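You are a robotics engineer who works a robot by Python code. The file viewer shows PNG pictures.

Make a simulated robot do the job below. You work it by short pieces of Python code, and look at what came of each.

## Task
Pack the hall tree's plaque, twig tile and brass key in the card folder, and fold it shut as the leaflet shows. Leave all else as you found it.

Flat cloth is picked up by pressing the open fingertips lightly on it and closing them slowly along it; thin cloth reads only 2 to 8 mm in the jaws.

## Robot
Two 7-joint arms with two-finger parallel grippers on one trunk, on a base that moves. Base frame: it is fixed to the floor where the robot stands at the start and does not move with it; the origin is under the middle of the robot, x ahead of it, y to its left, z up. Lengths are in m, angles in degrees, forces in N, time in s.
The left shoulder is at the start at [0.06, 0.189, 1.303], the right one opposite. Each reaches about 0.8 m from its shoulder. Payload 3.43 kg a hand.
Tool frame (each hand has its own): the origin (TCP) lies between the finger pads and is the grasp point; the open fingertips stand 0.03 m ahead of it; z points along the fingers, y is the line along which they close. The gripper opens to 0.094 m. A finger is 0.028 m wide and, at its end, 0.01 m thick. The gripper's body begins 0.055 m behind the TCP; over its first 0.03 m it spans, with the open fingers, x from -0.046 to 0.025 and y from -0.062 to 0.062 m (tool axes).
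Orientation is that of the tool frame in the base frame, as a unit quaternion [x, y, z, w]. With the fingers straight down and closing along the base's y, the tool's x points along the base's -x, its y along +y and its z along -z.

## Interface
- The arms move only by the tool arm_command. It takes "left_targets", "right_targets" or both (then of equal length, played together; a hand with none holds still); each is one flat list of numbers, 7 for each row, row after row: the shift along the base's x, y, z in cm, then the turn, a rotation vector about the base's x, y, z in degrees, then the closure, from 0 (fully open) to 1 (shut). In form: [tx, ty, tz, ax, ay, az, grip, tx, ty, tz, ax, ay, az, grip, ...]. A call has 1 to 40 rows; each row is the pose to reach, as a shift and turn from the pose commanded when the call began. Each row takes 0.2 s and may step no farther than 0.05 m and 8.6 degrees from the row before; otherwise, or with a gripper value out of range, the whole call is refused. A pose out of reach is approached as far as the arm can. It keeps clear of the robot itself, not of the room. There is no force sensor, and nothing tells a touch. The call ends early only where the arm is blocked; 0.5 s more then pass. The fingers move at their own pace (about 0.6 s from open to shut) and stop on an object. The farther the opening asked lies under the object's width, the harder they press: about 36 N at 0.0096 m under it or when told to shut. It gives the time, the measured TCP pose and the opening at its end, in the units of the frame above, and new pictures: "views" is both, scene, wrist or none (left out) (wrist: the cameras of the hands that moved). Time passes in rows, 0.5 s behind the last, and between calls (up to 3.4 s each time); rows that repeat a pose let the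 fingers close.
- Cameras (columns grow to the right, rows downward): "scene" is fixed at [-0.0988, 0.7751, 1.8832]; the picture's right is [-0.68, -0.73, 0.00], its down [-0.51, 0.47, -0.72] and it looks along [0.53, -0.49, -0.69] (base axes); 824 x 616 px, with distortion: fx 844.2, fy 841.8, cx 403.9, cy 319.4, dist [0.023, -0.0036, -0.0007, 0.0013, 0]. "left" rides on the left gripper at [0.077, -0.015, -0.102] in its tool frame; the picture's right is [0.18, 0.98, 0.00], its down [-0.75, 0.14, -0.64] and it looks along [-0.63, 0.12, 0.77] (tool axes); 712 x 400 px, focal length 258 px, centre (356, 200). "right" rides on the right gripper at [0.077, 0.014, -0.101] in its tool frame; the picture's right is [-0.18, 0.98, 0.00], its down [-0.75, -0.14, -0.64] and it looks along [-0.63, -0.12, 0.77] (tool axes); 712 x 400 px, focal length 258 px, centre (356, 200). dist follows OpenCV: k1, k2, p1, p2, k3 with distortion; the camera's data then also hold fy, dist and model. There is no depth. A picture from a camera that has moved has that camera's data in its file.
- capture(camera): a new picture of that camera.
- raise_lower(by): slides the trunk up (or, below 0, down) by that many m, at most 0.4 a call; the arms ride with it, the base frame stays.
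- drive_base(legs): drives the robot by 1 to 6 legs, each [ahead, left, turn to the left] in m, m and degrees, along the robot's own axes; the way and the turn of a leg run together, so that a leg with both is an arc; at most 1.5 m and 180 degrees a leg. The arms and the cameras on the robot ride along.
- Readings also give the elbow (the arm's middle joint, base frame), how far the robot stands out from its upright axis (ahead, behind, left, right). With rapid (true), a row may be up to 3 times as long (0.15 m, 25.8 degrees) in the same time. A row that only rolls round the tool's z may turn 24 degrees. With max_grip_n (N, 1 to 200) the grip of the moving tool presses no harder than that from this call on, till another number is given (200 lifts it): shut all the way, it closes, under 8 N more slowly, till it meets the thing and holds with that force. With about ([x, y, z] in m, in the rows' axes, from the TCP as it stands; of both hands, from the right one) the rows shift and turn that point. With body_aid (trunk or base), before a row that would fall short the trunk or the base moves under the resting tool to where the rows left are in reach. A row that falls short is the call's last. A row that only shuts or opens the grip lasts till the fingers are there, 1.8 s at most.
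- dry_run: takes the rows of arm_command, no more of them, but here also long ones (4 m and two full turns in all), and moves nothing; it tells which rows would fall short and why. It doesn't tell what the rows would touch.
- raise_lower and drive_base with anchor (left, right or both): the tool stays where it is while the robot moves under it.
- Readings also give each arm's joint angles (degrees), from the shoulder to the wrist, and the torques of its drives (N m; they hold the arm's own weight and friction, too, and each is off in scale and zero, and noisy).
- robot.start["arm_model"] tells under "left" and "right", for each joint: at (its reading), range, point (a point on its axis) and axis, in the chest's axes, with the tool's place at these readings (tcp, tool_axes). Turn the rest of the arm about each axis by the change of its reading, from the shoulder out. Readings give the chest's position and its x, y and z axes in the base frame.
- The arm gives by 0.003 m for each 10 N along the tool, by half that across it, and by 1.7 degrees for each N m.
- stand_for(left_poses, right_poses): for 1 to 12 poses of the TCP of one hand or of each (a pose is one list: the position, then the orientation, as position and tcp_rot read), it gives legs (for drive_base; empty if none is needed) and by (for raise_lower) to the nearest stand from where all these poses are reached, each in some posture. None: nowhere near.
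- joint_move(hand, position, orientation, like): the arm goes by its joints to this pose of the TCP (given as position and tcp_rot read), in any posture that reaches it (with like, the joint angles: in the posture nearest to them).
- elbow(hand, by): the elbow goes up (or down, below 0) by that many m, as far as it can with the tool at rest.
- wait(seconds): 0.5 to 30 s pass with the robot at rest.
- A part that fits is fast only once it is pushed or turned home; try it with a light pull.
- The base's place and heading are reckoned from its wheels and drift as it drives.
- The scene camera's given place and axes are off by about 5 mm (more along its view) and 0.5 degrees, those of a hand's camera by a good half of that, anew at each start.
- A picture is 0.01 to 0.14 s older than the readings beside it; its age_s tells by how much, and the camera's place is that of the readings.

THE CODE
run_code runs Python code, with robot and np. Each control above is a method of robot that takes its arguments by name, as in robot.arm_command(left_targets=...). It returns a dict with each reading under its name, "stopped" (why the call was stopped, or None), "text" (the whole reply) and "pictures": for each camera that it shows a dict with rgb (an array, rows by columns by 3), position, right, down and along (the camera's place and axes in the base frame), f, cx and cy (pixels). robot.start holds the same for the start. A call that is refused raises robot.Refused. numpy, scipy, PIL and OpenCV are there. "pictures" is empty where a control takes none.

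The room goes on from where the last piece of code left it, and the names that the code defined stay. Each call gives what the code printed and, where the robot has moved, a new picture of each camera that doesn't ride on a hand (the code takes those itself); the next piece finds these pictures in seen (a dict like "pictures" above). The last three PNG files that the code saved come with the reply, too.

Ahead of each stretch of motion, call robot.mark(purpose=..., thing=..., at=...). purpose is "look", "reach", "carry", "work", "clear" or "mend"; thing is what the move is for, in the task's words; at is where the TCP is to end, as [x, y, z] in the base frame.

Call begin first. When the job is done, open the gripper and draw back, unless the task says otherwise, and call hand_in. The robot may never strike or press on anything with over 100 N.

Request:
begin()

```text
The code runs in /workdir/runs/start0.
time: 0.0
left_position: [0.3235, 0.4968, 1.1458]
left_tcp_rot: [0.001, 1.0, -0.002, -0.001]
left_width: 0.0939
left_joint angles: [49.4, 32.3, 4.3, 105.1, 0.0, 38.2, -49.4]
left_joint torques: [-0.67, -12.29, -7.95, -3.32, 0.03, 0.02, 0.02]
left_elbow: [0.1957, 0.3446, 1.5451]
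right_position: [0.3493, 0.0292, 1.0815]
right_tcp_rot: [0.0, 1.0, -0.001, 0.0]
right_width: 0.094
right_joint angles: [-37.0, 34.2, 9.8, 113.5, 0.0, 22.4, 36.9]
right_joint torques: [-1.2, -11.93, -6.66, -2.73, 0.23, -0.06, -0.09]
right_elbow: [0.2419, -0.0525, 1.523]
trunk travel left (down, up): [-0.875, 0.115]
robot x, y, heading: [-0.001, 0.0023, 0.0]
stands out: [0.403, 0.23, 0.558, 0.279]
chest position: [0.0017, 0.002, 1.3017]
chest axes: [[1.0, 0.0, -0.0012], [0.0, 1.0, -0.0016], [0.0012, 0.0016, 1.0]]
at 0 s; pictures: scene
```

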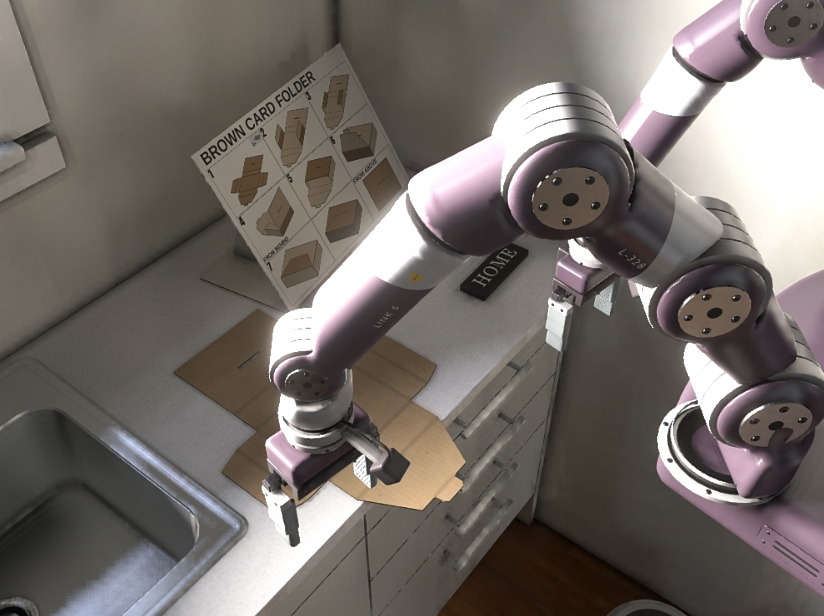

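```python
from PIL import Image
import cv2, json
print(robot.start.keys())
print(robot.start['arm_model'])
P={}
for c in ['scene','left','right']:
    r=robot.capture(camera=c)
    p=r['pictures'][c]
    P[c]=p
    print(c,{k:v for k,v in p.items() if k!='rgb'})
    im=Image.fromarray(p['rgb'])
    im.resize((im.width*2,im.height*2),Image.LANCZOS).save(f'{c}0.png')
```

```text
dict_keys(['stopped', 'text', 'time', 'left_position', 'left_tcp_rot', 'left_width', 'left_joint angles', 'left_joint torques', 'left_elbow', 'right_position', 'right_tcp_rot', 'right_width', 'right_joint angles', 'right_joint torques', 'right_elbow', 'trunk travel left (down, up)', 'robot x, y, heading', 'stands out', 'chest position', 'chest axes', 'pictures', 'arm_model'])
{'left': {'at': [49.38, 32.29, 4.33, 105.1, -0.03, 38.25, -49.36], 'range': [[-129.0, 129.0], [-18.0, 155.0], [-26.0, 95.0], [2.0, 147.0], [-164.0, 164.0], [-115.0, 55.0], [-172.0, 172.0]], 'point': [[0.0585, 0.1869, -0.0992], [0.0584, 0.1867, 0.0008], [0.1134, 0.2509, 0.1352], [0.1931, 0.3437, 0.2422], [0.2458, 0.4051, 0.1959], [0.3201, 0.4919, 0.0517], [0.3203, 0.492, -0.0183]], 'axis': [[-0.0012, -0.0016, 1.0], [-0.759, 0.6511, 0.0001], [-0.759, 0.6511, 0.0001], [-0.759, 0.6511, 0.0001], [-0.4044, -0.4715, 0.7837], [-0.7588, 0.6514, 0.0004], [-0.0015, -0.0023, 1.0]], 'slides': [False, False, False, False, False, False, False], 'tcp': [0.3204, 0.4923, -0.1533], 'tool_axes': [[-1.0, 0.0, -0.0015], [0.0, 1.0, 0.0023], [0.0015, 0.0023, -1.0]]}, 'right': {'at': [-36.97, 34.22, 9.82, 113.49, 0.05, 22.45, 36.91], 'range': [[-129.0, 129.0], [-18.0, 155.0], [-26.0, 95.0], [2.0, 147.0], [-164.0, 164.0], [-115.0, 55.0], [-172.0, 172.0]], 'point': [[0.0585, -0.1908, -0.0998], [0.0584, -0.1909, 0.0002], [0.1295, -0.1375, 0.1316], [0.2375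, -0.0563, 0.2219], [0.2896, -0.017, 0.1553], [0.346, 0.0256, -0.0145], [0.3461, 0.0257, -0.0845]], 'axis': [[0.0012, 0.0016, -1.0], [-0.6013, 0.799, 0.0005], [-0.6013, 0.799, 0.0005], [-0.6013, 0.799, 0.0005], [0.3066, 0.2314, -0.9233], [-0.6007, 0.7995, 0.0009], [0.0015, 0.0022, -1.0]], 'slides': [False, False, False, False, False, False, False], 'tcp': [0.3463, 0.026, -0.2195], 'tool_axes': [[-1.0, -0.0001, -0.0015], [-0.0001, 1.0, 0.0022], [0.0015, 0.0022, -1.0]]}}
scene {'position': array([-0.0988,  0.7751,  1.8832]), 'right': array([-0.6826, -0.7308,  0.    ]), 'down': array([-0.5076,  0.4741, -0.7194]), 'along': array([ 0.5258, -0.4911, -0.6946]), 'f': 844.2, 'cx': 403.9, 'cy': 319.4, 'fy': 841.8, 'dist': array([ 0.023 , -0.0036, -0.0007,  0.0013,  0.    ]), 'model': 'radial', 'age_s': 0.039}
left {'position': array([0.2453, 0.482 , 1.249 ]), 'right': array([-0.1839,  0.9829, -0.0012]), 'down': array([0.7551, 0.142 , 0.6401]), 'along': array([ 0.6294,  0.1168, -0.7683]), 'f': 257.9, 'cx': 356.0, 'cy': 200.0, 'age_s': 0.023}
right {'position': array([0.2717, 0.0447, 1.183 ]), 'right': array([ 0.1837,  0.983 , -0.0014]), 'down': array([ 0.7546, -0.1401,  0.6411]), 'along': array([ 0.63  , -0.1188, -0.7675]), 'f': 257.9, 'cx': 356.0, 'cy': 200.0, 'age_s': 0.021}
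at 0 s; pictures: scene0.png, left0.png, right0.png
```

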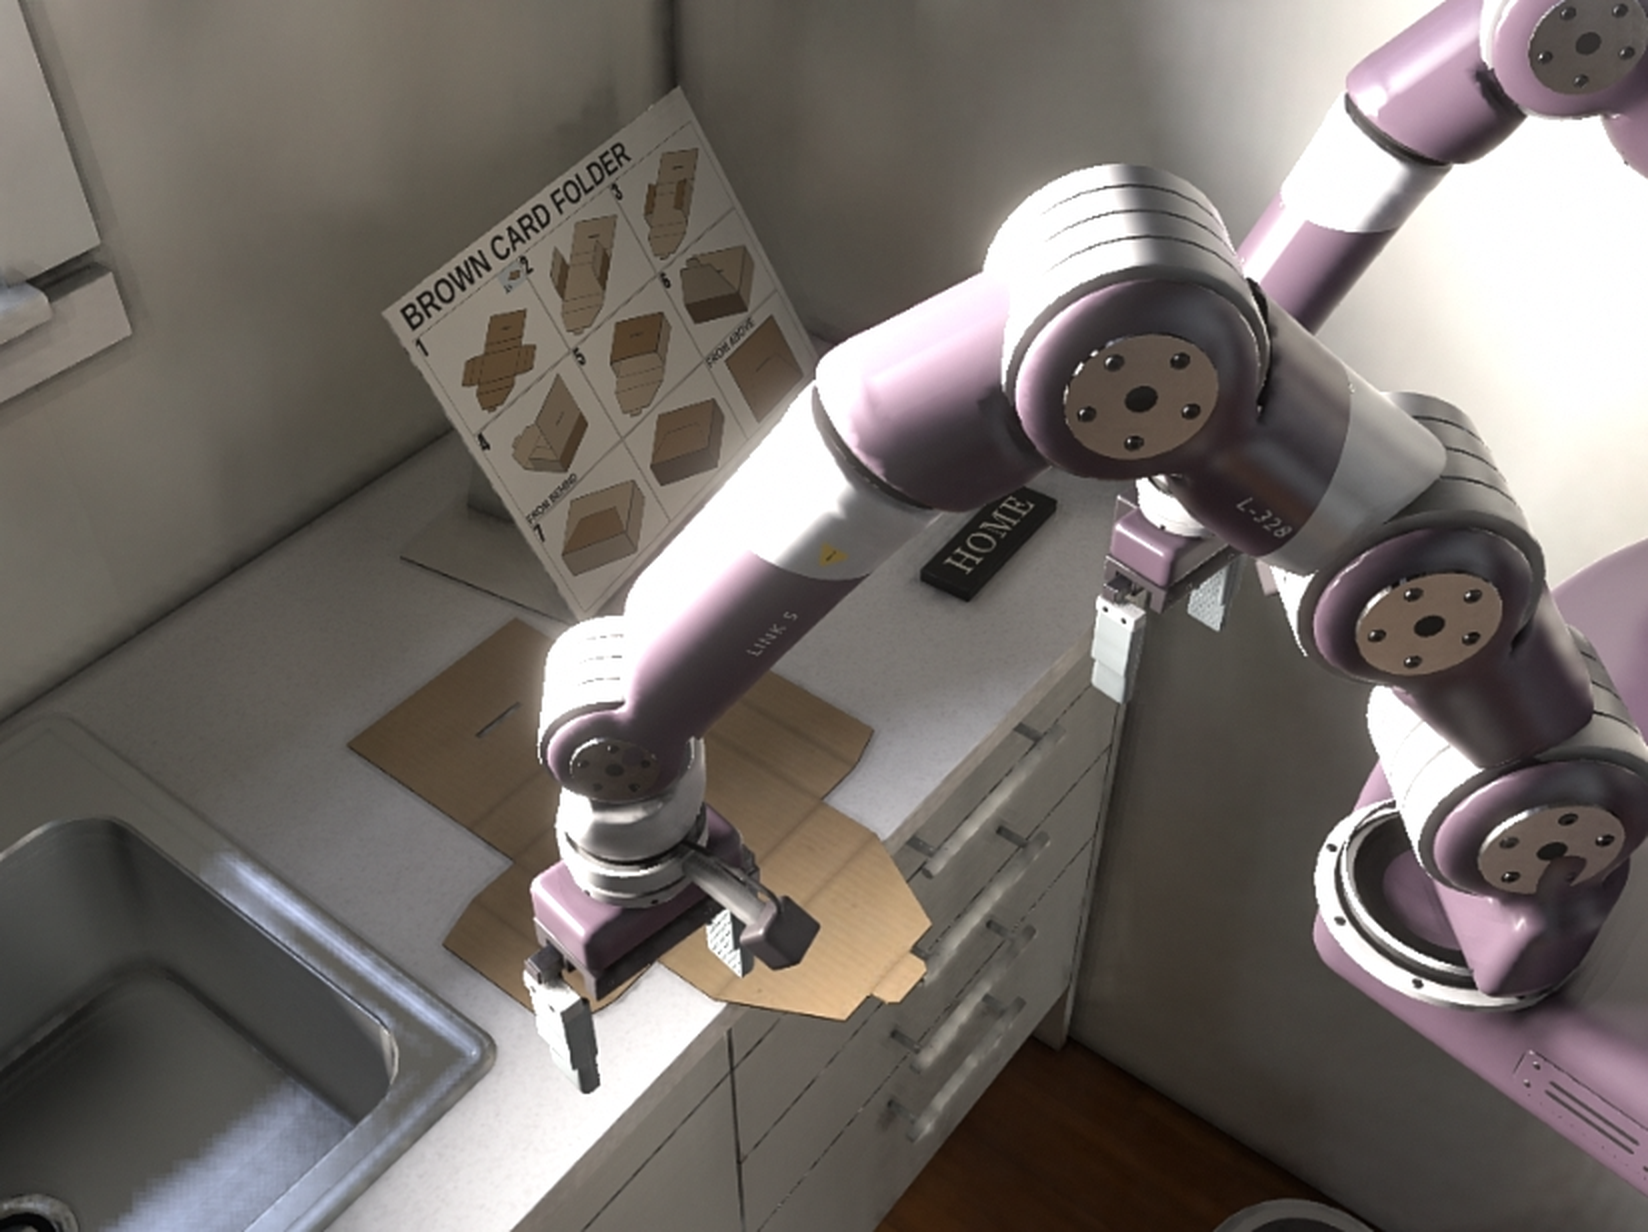

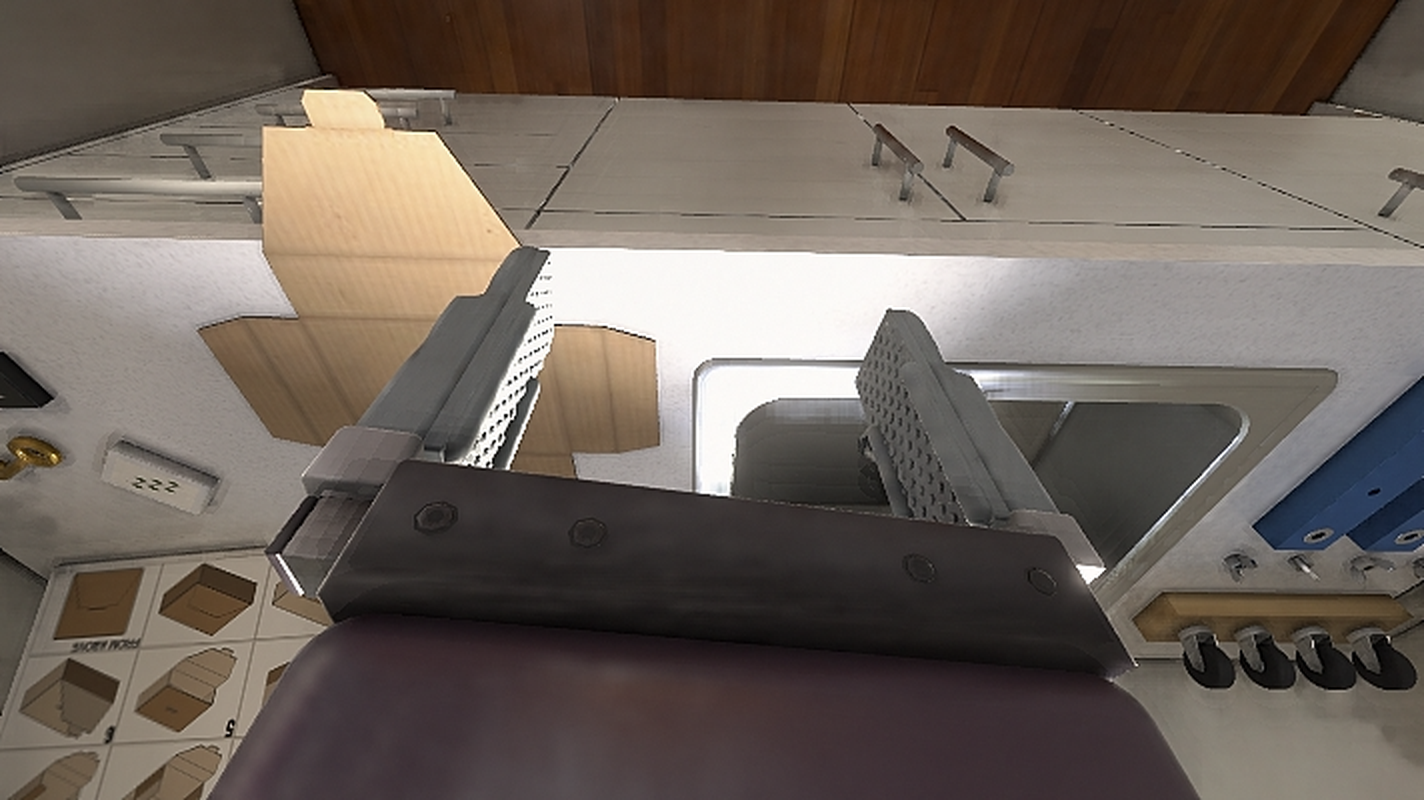

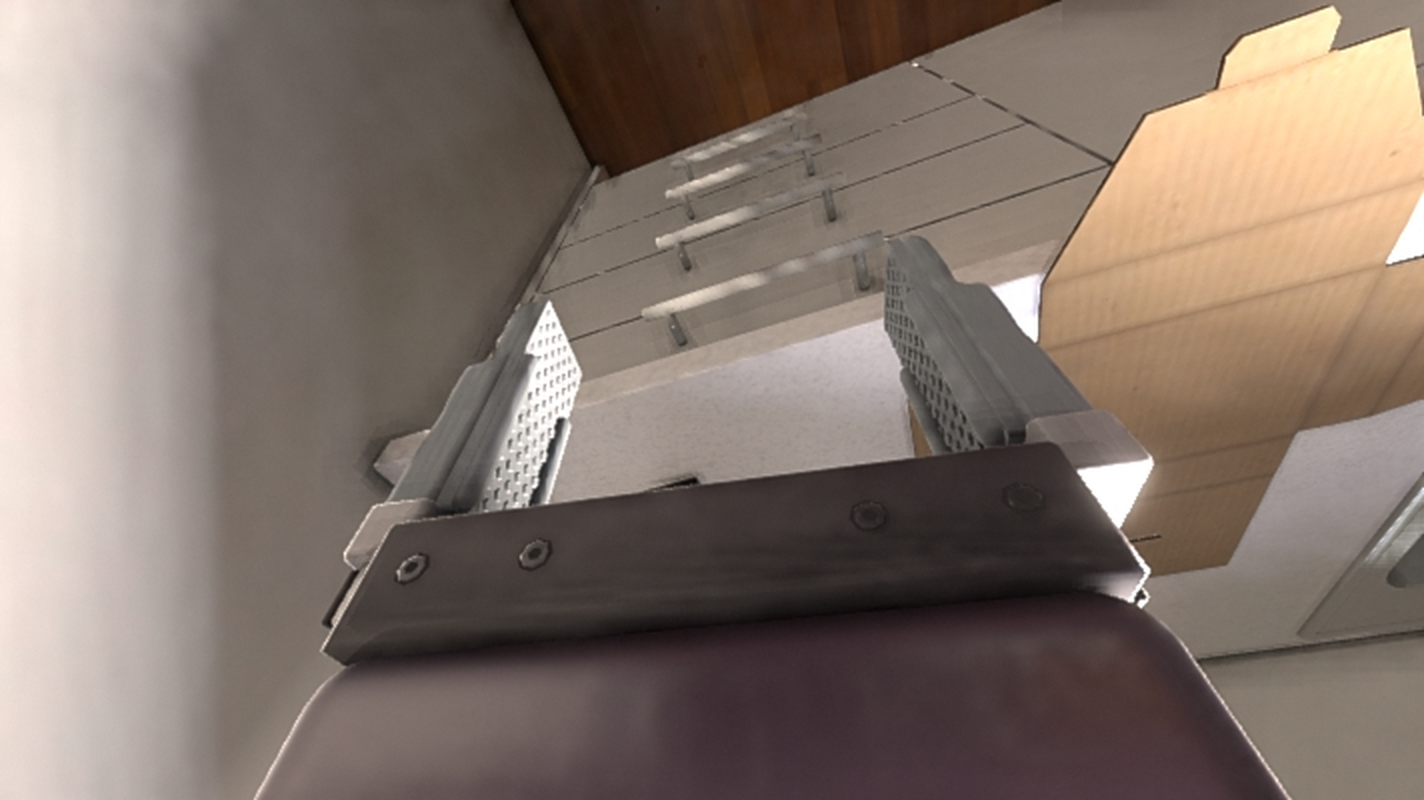

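```python
# average several frames
def avg(c,n=6):
    a=[robot.capture(camera=c)['pictures'][c] for _ in range(n)]
    p=dict(a[0]); p['rgb']=np.mean([x['rgb'].astype(float) for x in a],0).round().astype(np.uint8); return p
S0=avg('scene'); L0=avg('left'); R0=avg('right')
src=np.float32([[191,157],[340,43],[430,215],[291,310]])
W,H=1400,1400
M=cv2.getPerspectiveTransform(src,np.float32([[0,0],[W,0],[W,H],[0,H]]))
w=cv2.warpPerspective(S0['rgb'],M,(W,H),flags=cv2.INTER_CUBIC)
w=np.clip(w.astype(float)*1.5,0,255).astype(np.uint8)
Image.fromarray(w).save('leaf.png')
im=Image.fromarray(L0['rgb']).crop((0,150,200,400)).rotate(180).resize((1200,1500),Image.LANCZOS); im.save('l.png')
```

```text
at 0 s; pictures: leaf.png, l.png
```

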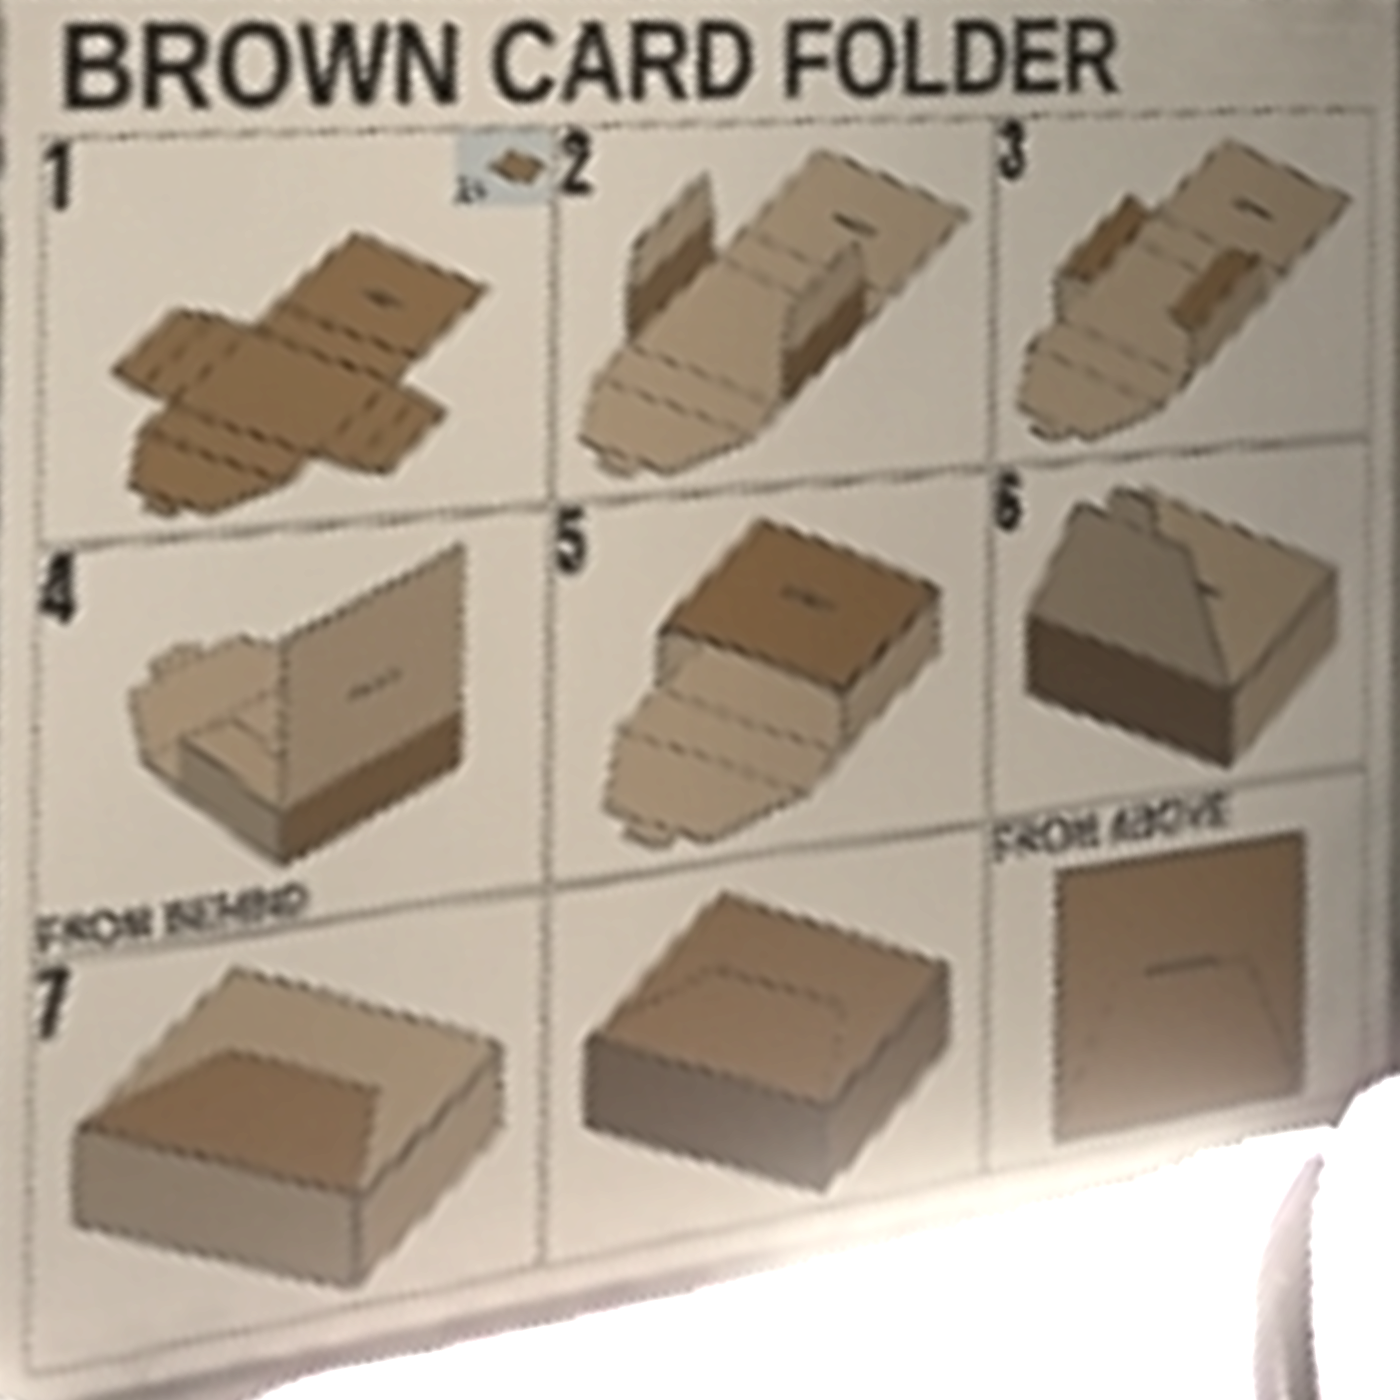

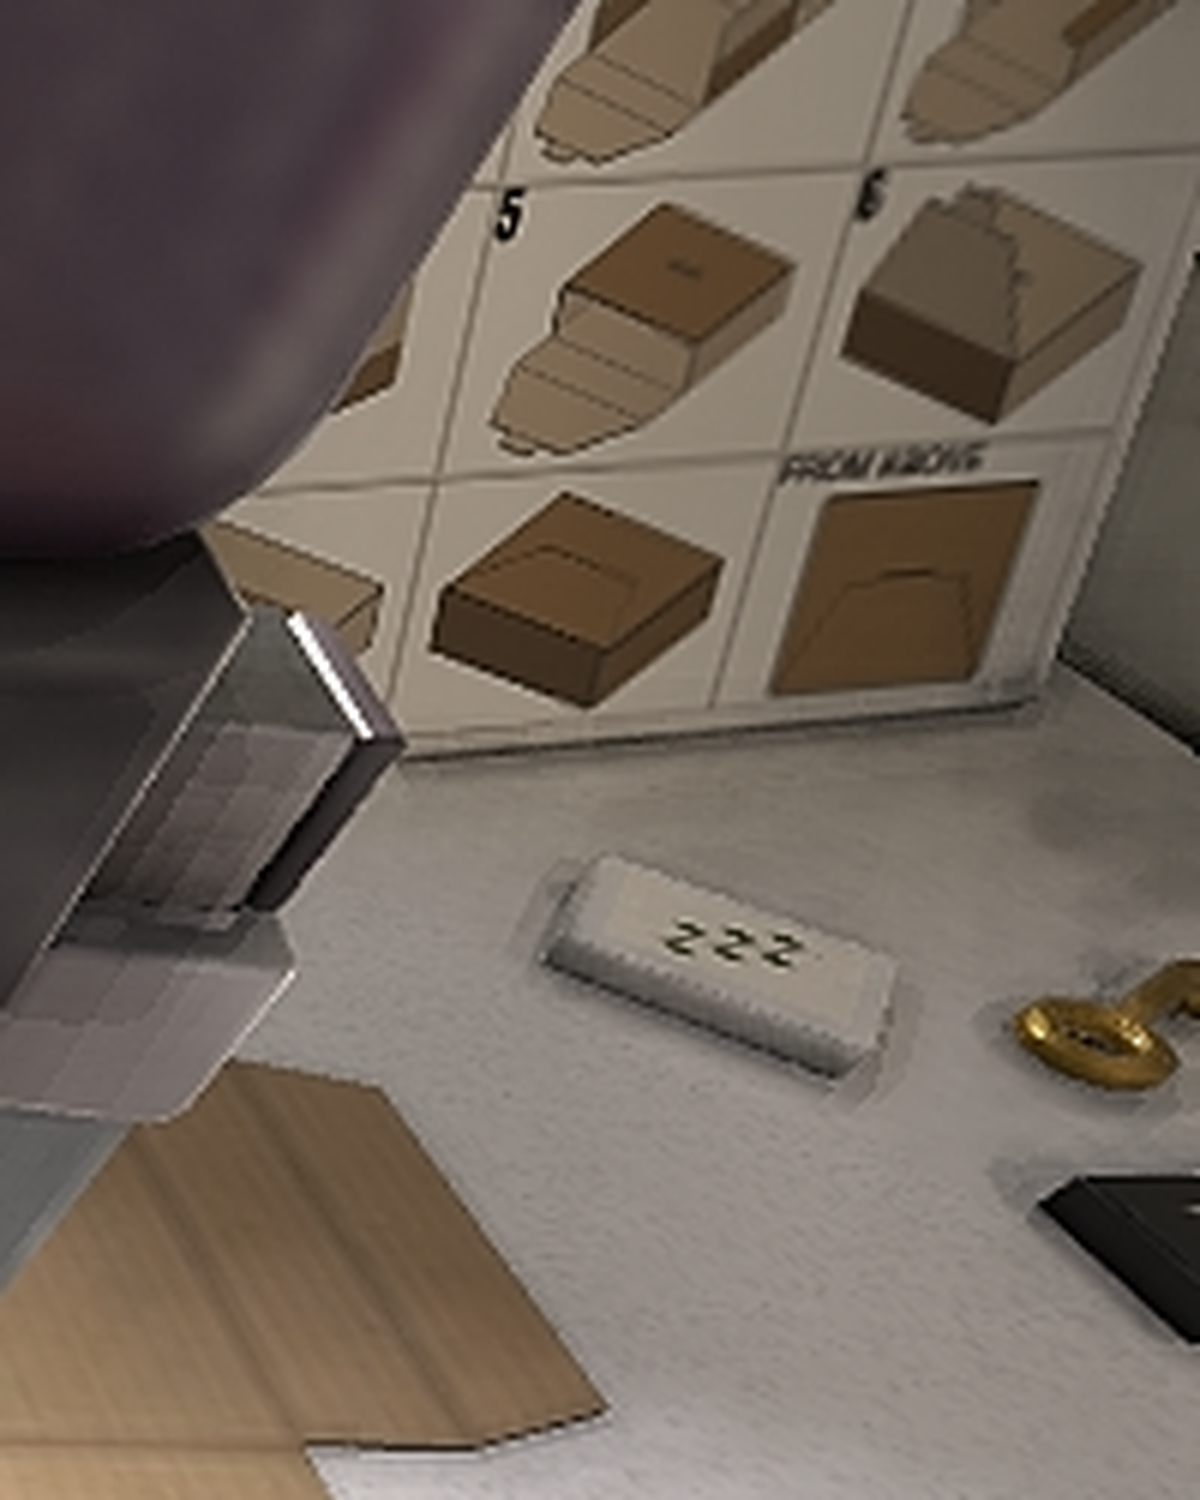

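```python
from scipy.spatial.transform import Rotation as Rot
def ray(p,u,v):
    fy=p.get('fy',p['f'])
    if 'dist' in p:
        K=np.array([[p['f'],0,p['cx']],[0,fy,p['cy']],[0,0,1]])
        x,y=cv2.undistortPoints(np.array([[[u,v]]],float),K,np.array(p['dist']))[0,0]
    else: x,y=(u-p['cx'])/p['f'],(v-p['cy'])/fy
    d=x*np.array(p['right'])+y*np.array(p['down'])+np.array(p['along'])
    return np.array(p['position']),d/np.linalg.norm(d)
def onz(p,u,v,z):
    o,d=ray(p,u,v); return o+d*(z-o[2])/d[2]
def proj(p,X):
    X=np.atleast_2d(X)-p['position']
    c=np.stack([X@p['right'],X@p['down'],X@p['along']],1)
    x=c[:,0]/c[:,2]; y=c[:,1]/c[:,2]
    if 'dist' in p:
        k1,k2,p1,p2,k3=p['dist']; r2=x*x+y*y; s=1+k1*r2+k2*r2**2+k3*r2**3
        x,y=x*s+2*p1*x*y+p2*(r2+2*x*x), y*s+p1*(r2+2*y*y)+2*p2*x*y
    return np.stack([x*p['f']+p['cx'],y*p.get('fy',p['f'])+p['cy']],1)
def tri(obs):
    A=np.zeros((3,3));b=np.zeros(3);rs=[ray(*o) for o in obs]
    for o,d in rs:
        Q=np.eye(3)-np.outer(d,d);A+=Q;b+=Q@o
    X=np.linalg.solve(A,b)
    return X,[round(float(np.linalg.norm(np.cross(X-o,d)))*1000,1) for o,d in rs]
def crop(p,box,s,name,gain=1,grid=True):
    x0,y0,x1,y1=box
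    a=p['rgb'][y0:y1,x0:x1]
    a=cv2.resize(a,None,fx=s,fy=s,interpolation=cv2.INTER_CUBIC)
    a=np.clip(a.astype(float)*gain,0,255).astype(np.uint8).copy()
    if grid:
        st=10 if s>=6 else 20 if s>=3 else 50
        for x in range((x0//st+1)*st,x1,st):
            X=int((x-x0+.5)*s); cv2.line(a,(X,0),(X,8),(255,0,0),1); cv2.putText(a,str(x),(X-12,20),0,0.4,(255,0,0),1)
        for y in range((y0//st+1)*st,y1,st):
            Y=int((y-y0+.5)*s); cv2.line(a,(0,Y),(8,Y),(255,0,0),1); cv2.putText(a,str(y),(10,Y+4),0,0.4,(255,0,0),1)
    Image.fromarray(a).save(name)
def ortho(p,z,xr,yr,res=0.0005,gain=1,grid=0.05):
    xs=np.arange(xr[1],xr[0],-res); ys=np.arange(yr[1],yr[0],-res)
    Y,X=np.meshgrid(ys,xs)
    pts=np.stack([X.ravel(),Y.ravel(),np.full(X.size,z)],1)
    uv=proj(p,pts).astype(np.float32)
    uv[((pts-p['position'])@p['along'])<0.01]=-10
    a=cv2.remap(p['rgb'],uv[:,0].reshape(X.shape),uv[:,1].reshape(X.shape),cv2.INTER_CUBIC)
    a=np.clip(a.astype(float)*gain,0,255).astype(np.uint8).copy()
    if grid:
        for x in np.arange(np.ceil(xr[0]/grid)*grid,xr[1],grid):
            r=int(round((xr[1]-x)/res)); cv2.putText(a,f'{x:.2f}',(2,r-2),0,0.45,(255,0,0),1)
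            for y in np.arange(np.ceil(yr[0]/grid)*grid,yr[1],grid):
                c=int(round((yr[1]-y)/res)); cv2.drawMarker(a,(c,r),(0,0,255),cv2.MARKER_CROSS,7,1)
        for y in np.arange(np.ceil(yr[0]/grid)*grid,yr[1],grid):
            c=int(round((yr[1]-y)/res)); cv2.putText(a,f'{y:.2f}',(c-15,14),0,0.45,(255,0,0),1)
    return a
crop(S0,(160,290,480,530),5,'a.png',1.2)
crop(L0,(80,30,350,260),5,'b.png')
crop(R0,(440,0,712,300),5,'c.png')
```

```text
at 0 s; pictures: a.png, b.png, c.png
```

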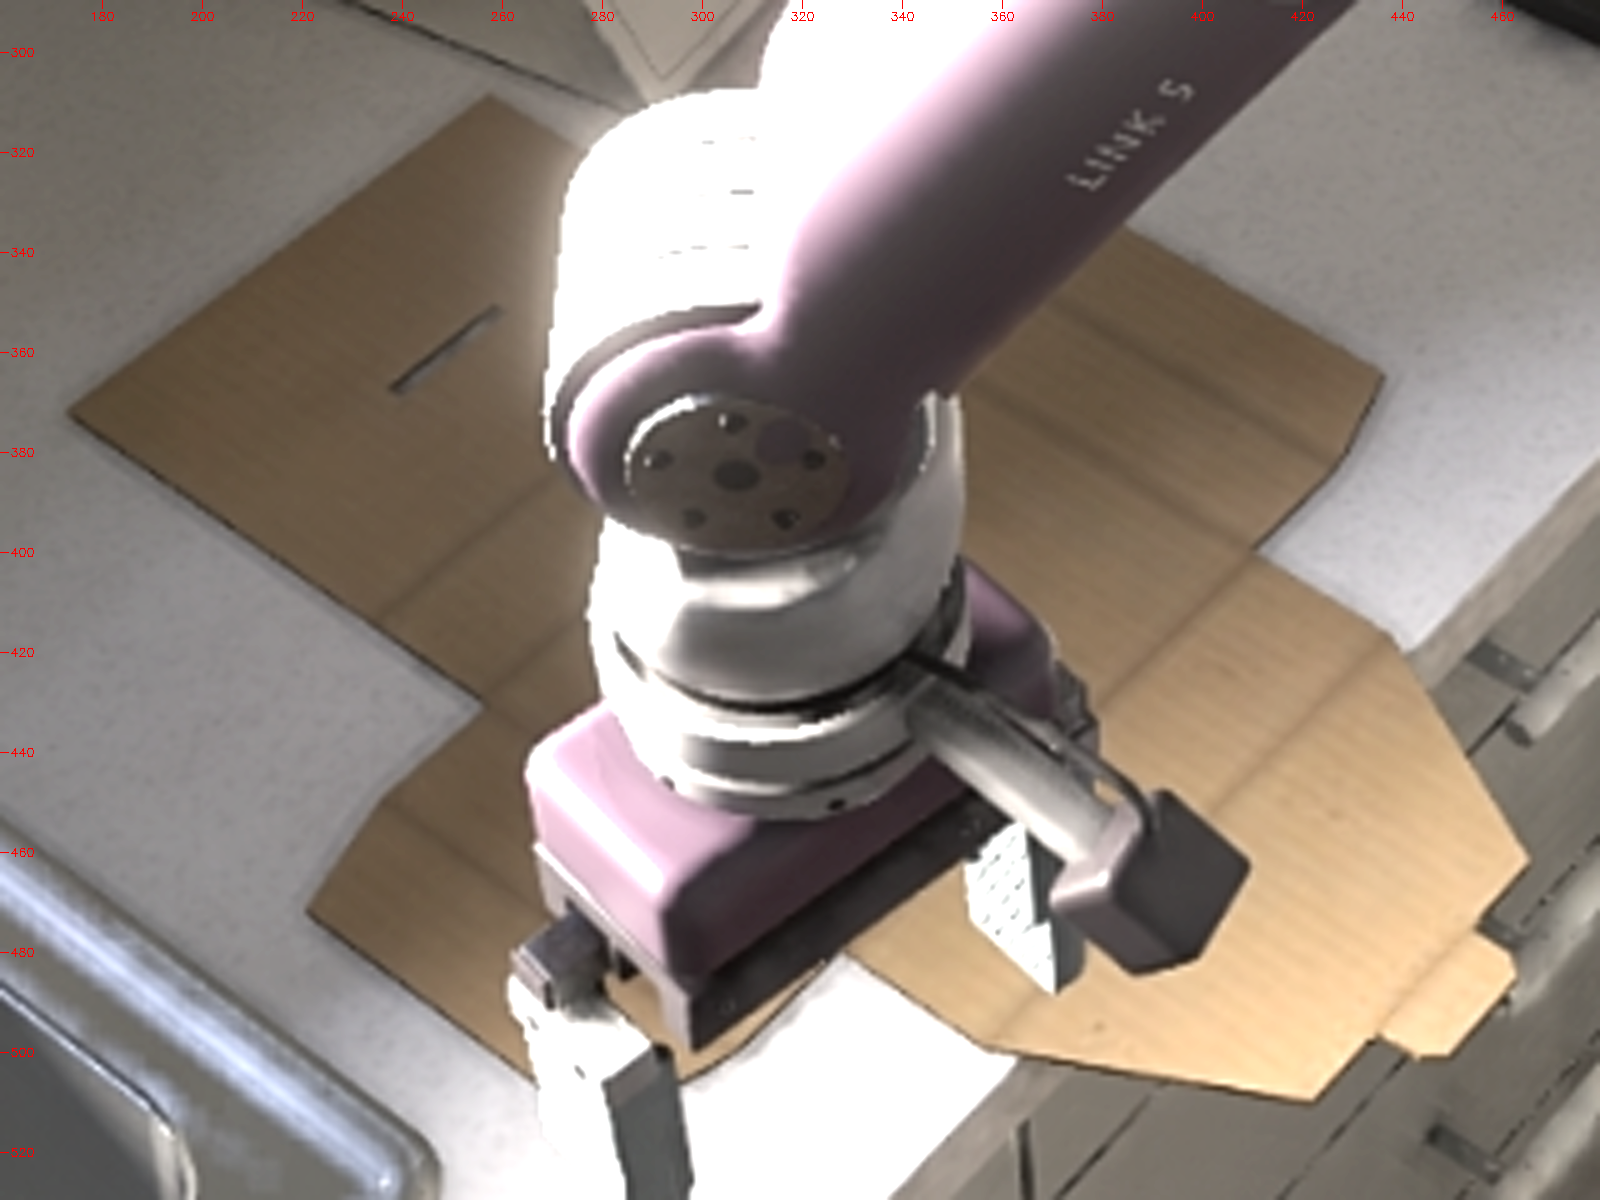

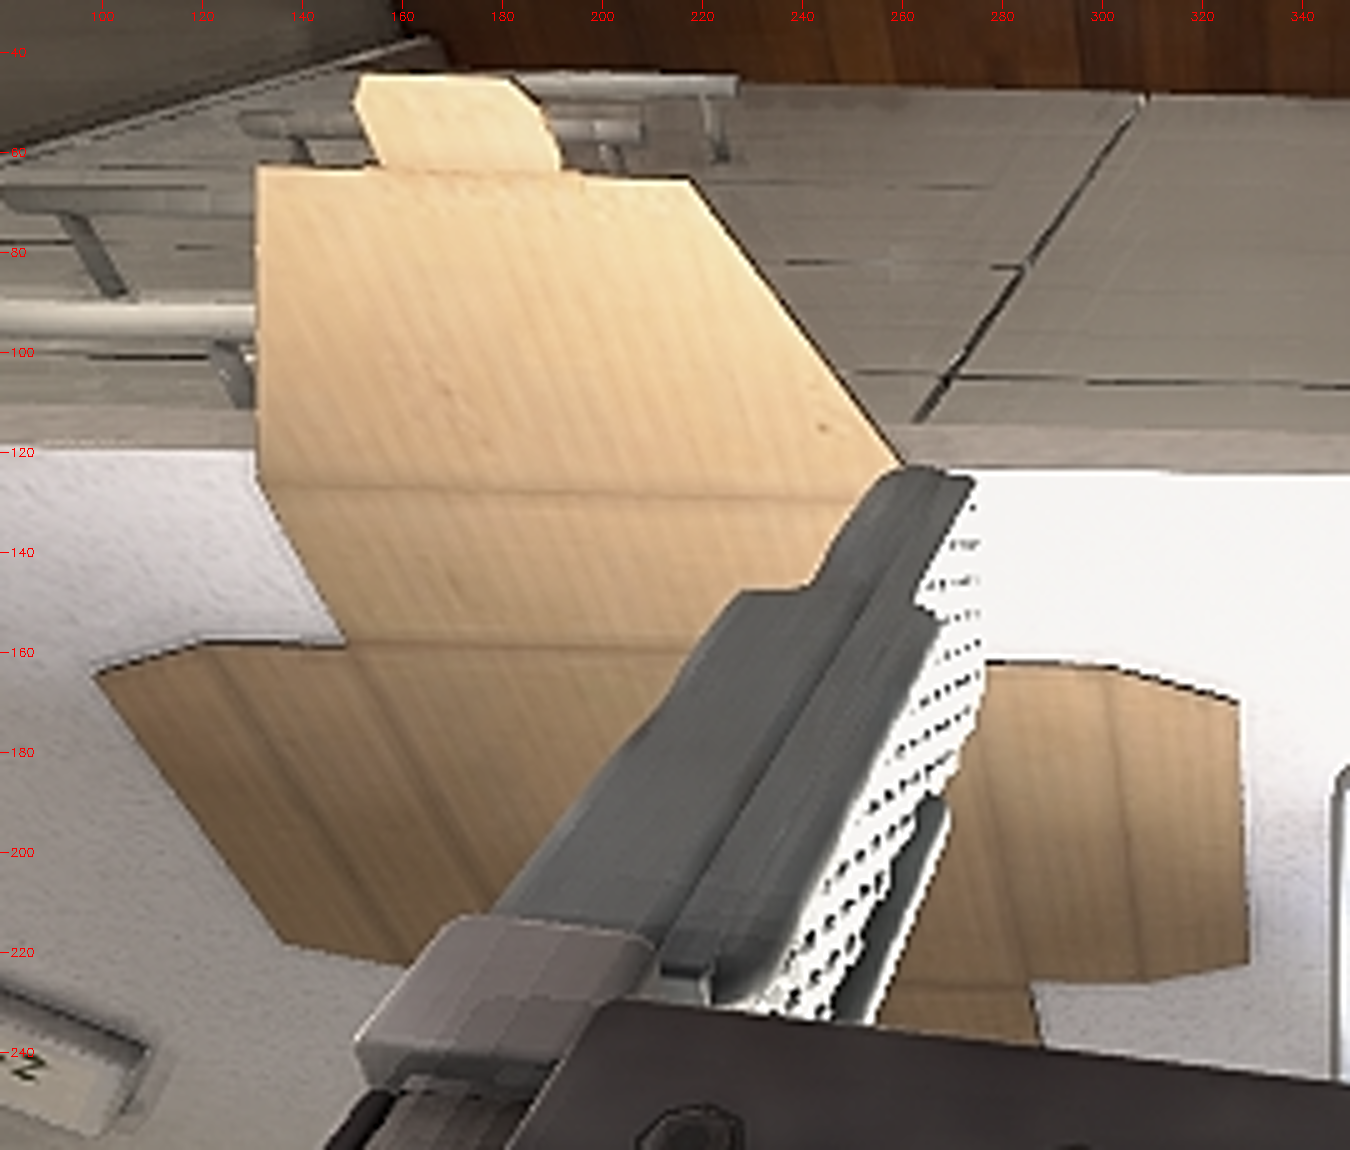

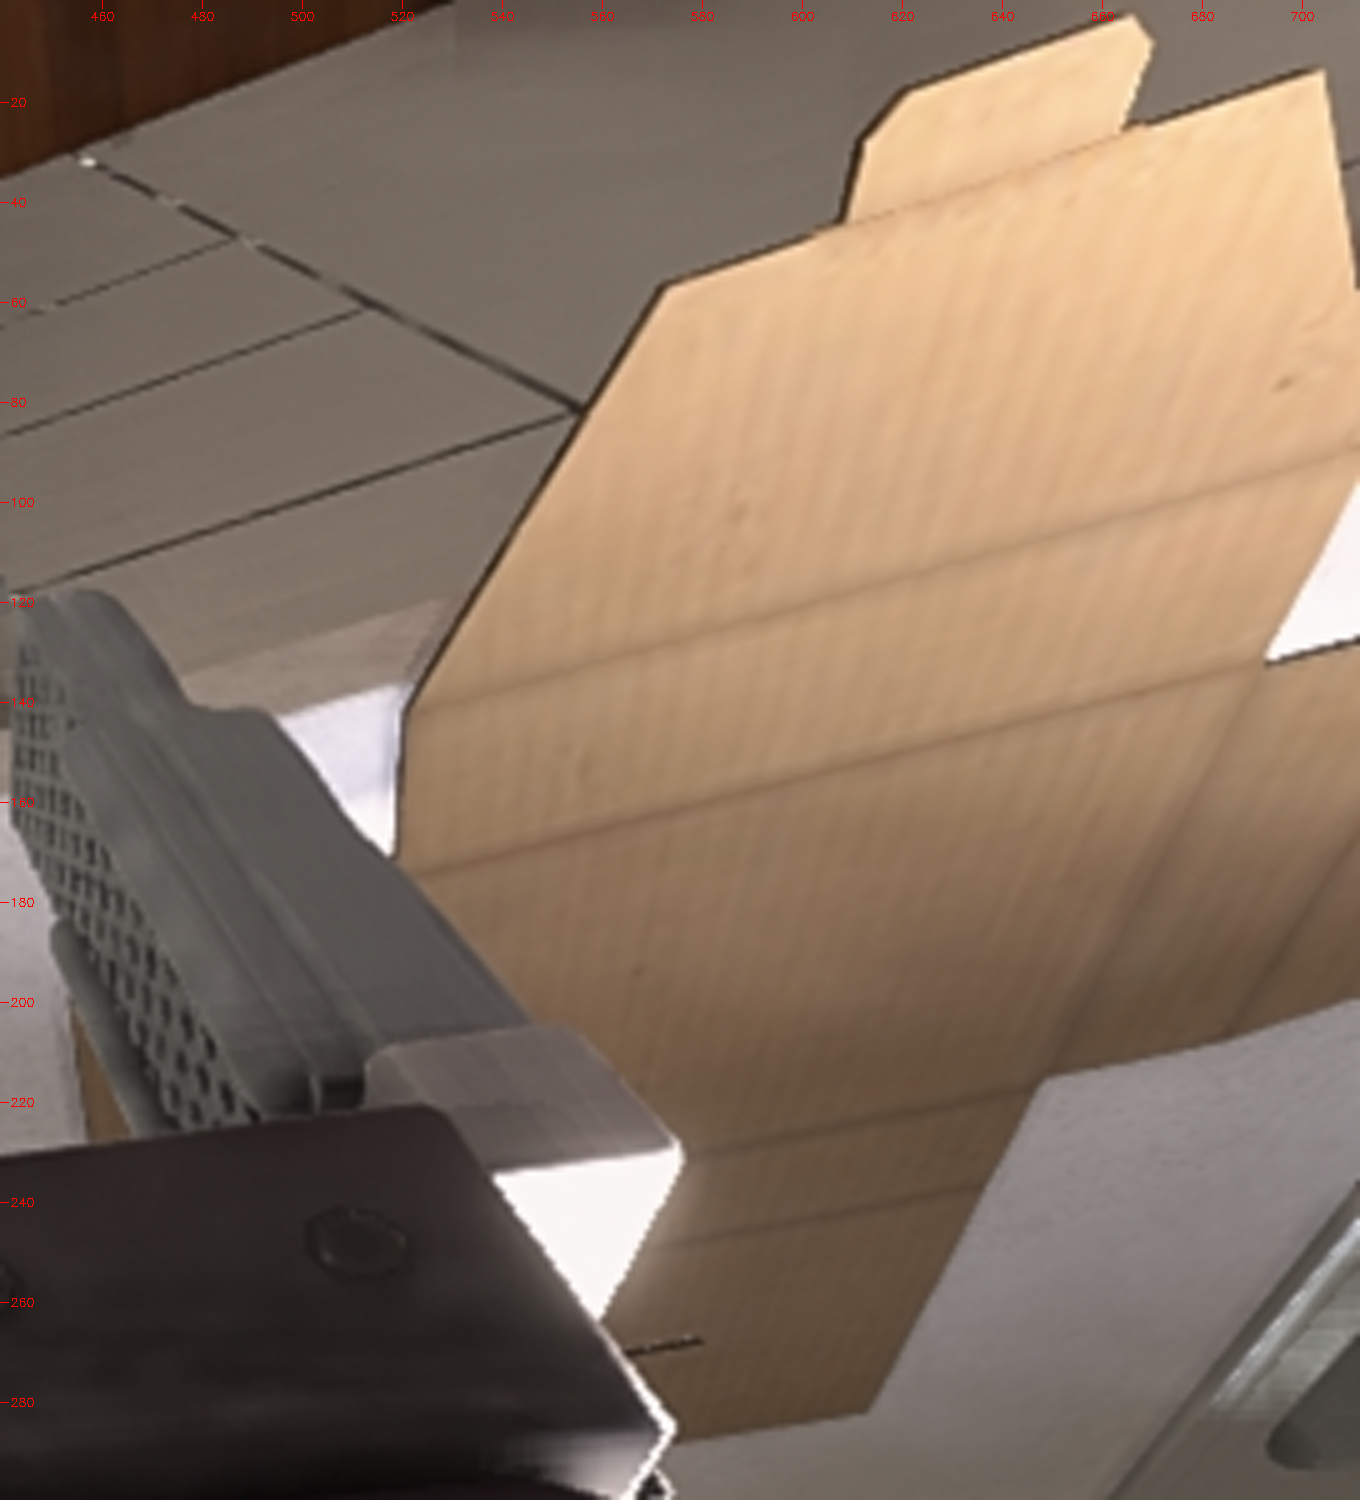

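```python
def cp(box,s,X,Y): return (box[0]+X/s-0.5, box[1]+Y/s-0.5)
a=lambda X,Y:(S0,*cp((160,290),5,X,Y)); b=lambda X,Y:(L0,*cp((80,30),5,X,Y)); c=lambda X,Y:(R0,*cp((440,0),5,X,Y))
F={'flapR':[a(1530,859),b(257,167),c(664,286)],
'flapL':[a(1314,1100),b(690,179),c(1324,69)],
'tabR':[a(1479,927),b(384,168),c(843,223)],
'tabL':[a(1379,1037),b(561,171),c(1122,128)],
'fwR':[a(1393,638),b(257,482),c(406,712)],
'baseFR':[a(1256,550),b(347,645)],
'baseFL':[a(842,953),c(1265,662)],
'baseBL':[a(482,707),b(1031,984),c(1043,1079)],
'sideRF':[a(1384,372),b(94,675)],
'sideLB':[a(305,912),b(1249,962)],
'lidL':[a(68,412),c(868,1412)],
'slotL':[a(391,392),c(703,1340)],
}
for k,v in F.items():
    X,e=tri(v); print(k,X.round(4),e, 'LR only', tri(v[1:])[0].round(4) if len(v)==3 else '')
```

```text
flapR [0.3613 0.2307 0.9161] [5.6, 5.0, 3.0] LR only [0.3615 0.2339 0.912 ]
flapL [0.346  0.3296 0.9159] [5.6, 5.3, 2.4] LR only [0.3461 0.3335 0.9115]
tabR [0.3558 0.2587 0.9161] [6.4, 6.2, 2.5] LR only [0.3566 0.2629 0.9114]
tabL [0.3493 0.3012 0.9152] [4.3, 4.1, 2.4] LR only [0.3495 0.3041 0.9119]
fwR [0.4446 0.2029 0.9159] [5.8, 4.9, 3.5] LR only [0.4458 0.2059 0.9119]
baseFR [0.5369 0.1695 0.8589] [2.3, 2.3] LR only 
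baseFL [0.4663 0.3873 0.917 ] [3.8, 3.8] LR only 
baseBL [0.6052 0.4127 0.9139] [6.6, 4.2, 5.4] LR only [0.6067 0.4165 0.9094]
sideRF [0.5519 0.0971 0.8773] [1.5, 1.5] LR only 
sideLB [0.5719 0.4921 0.9268] [4.2, 4.2] LR only 
lidL [0.7836 0.4362 0.9152] [6.8, 6.8] LR only 
slotL [0.7224 0.3586 0.9157] [6.5, 6.5] LR only
at 0 s; pictures: none, as the robot has not moved
```

```python
from scipy.optimize import least_squares
def adj(p,x):
    q=dict(p); R=Rot.from_rotvec(x[3:6])
    q['position']=np.array(p['position'])+x[:3]
    for k in ['right','down','along']: q[k]=R.apply(p[k])
    return q
names=list(F); cams={id(S0):0,id(L0):1,id(R0):2}; C=[S0,L0,R0]
def res(x):
    cs=[adj(C[i],x[6*i:6*i+6]) for i in range(3)]
    z=x[18]; pts=x[19:].reshape(-1,3); r=[]
    for k,X in zip(names,pts):
        for o in F[k]:
            r+=list((proj(cs[cams[id(o[0])]],X)[0]-o[1:])/0.4)
        r.append((X[2]-z)/0.001)
    r+=list(x[:3]/0.005)+list(x[3:6]/np.radians(0.5))
    for i in (1,2): r+=list(x[6*i:6*i+3]/0.002)+list(x[6*i+3:6*i+6]/np.radians(0.3))
    return np.array(r)
x0=np.r_[np.zeros(18),0.912,np.concatenate([onz(*F[k][0],0.912) for k in names])]
s=least_squares(res,x0); x=s.x
print(s.cost,x[18]); 
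for i in range(3): print(x[6*i:6*i+3].round(4),np.degrees(x[6*i+3:6*i+6]).round(2))
for k,X in zip(names,x[19:].reshape(-1,3)): print(k,X.round(4))
cov=np.linalg.inv(s.jac.T@s.jac); print('sd z',cov[18,18]**.5)
dS=x[:6].copy(); dL0=x[6:12].copy(); dR0=x[12:18].copy()
Z=x[18]
Image.fromarray(ortho(adj(S0,dS),Z,(0.3,1.0),(-0.3,0.6),0.0006,1.3)).save('a.png')
Image.fromarray(ortho(adj(L0,dL0),Z,(0.3,1.0),(-0.3,0.6),0.0006,1.1)).save('b.png')
Image.fromarray(ortho(adj(R0,dR0),Z,(0.3,1.0),(-0.3,0.6),0.0006,1.1)).save('c.png')
```

```text
16.598007759935506 0.9109074410236505
[ 0.0004  0.0022 -0.0044] [0.31 0.1  0.19]
[-0.0002  0.0006  0.0001] [ 0.17  0.13 -0.05]
[ 0.0001 -0.0009  0.0006] [ 0.13 -0.36  0.03]
flapR [0.3623 0.2351 0.9111]
flapL [0.3468 0.3347 0.9115]
tabR [0.357  0.2637 0.9111]
tabL [0.3501 0.3059 0.9109]
fwR [0.4466 0.2068 0.9109]
baseFR [0.4979 0.214  0.9108]
baseFL [0.4697 0.3961 0.9109]
baseBL [0.6076 0.4178 0.9102]
sideRF [0.5233 0.135  0.9109]
sideLB [0.5818 0.4962 0.9107]
lidL [0.7883 0.4441 0.9112]
slotL [0.7277 0.3662 0.9108]
sd z 0.002557621376650239
at 0 s; pictures: a.png, b.png, c.png
```

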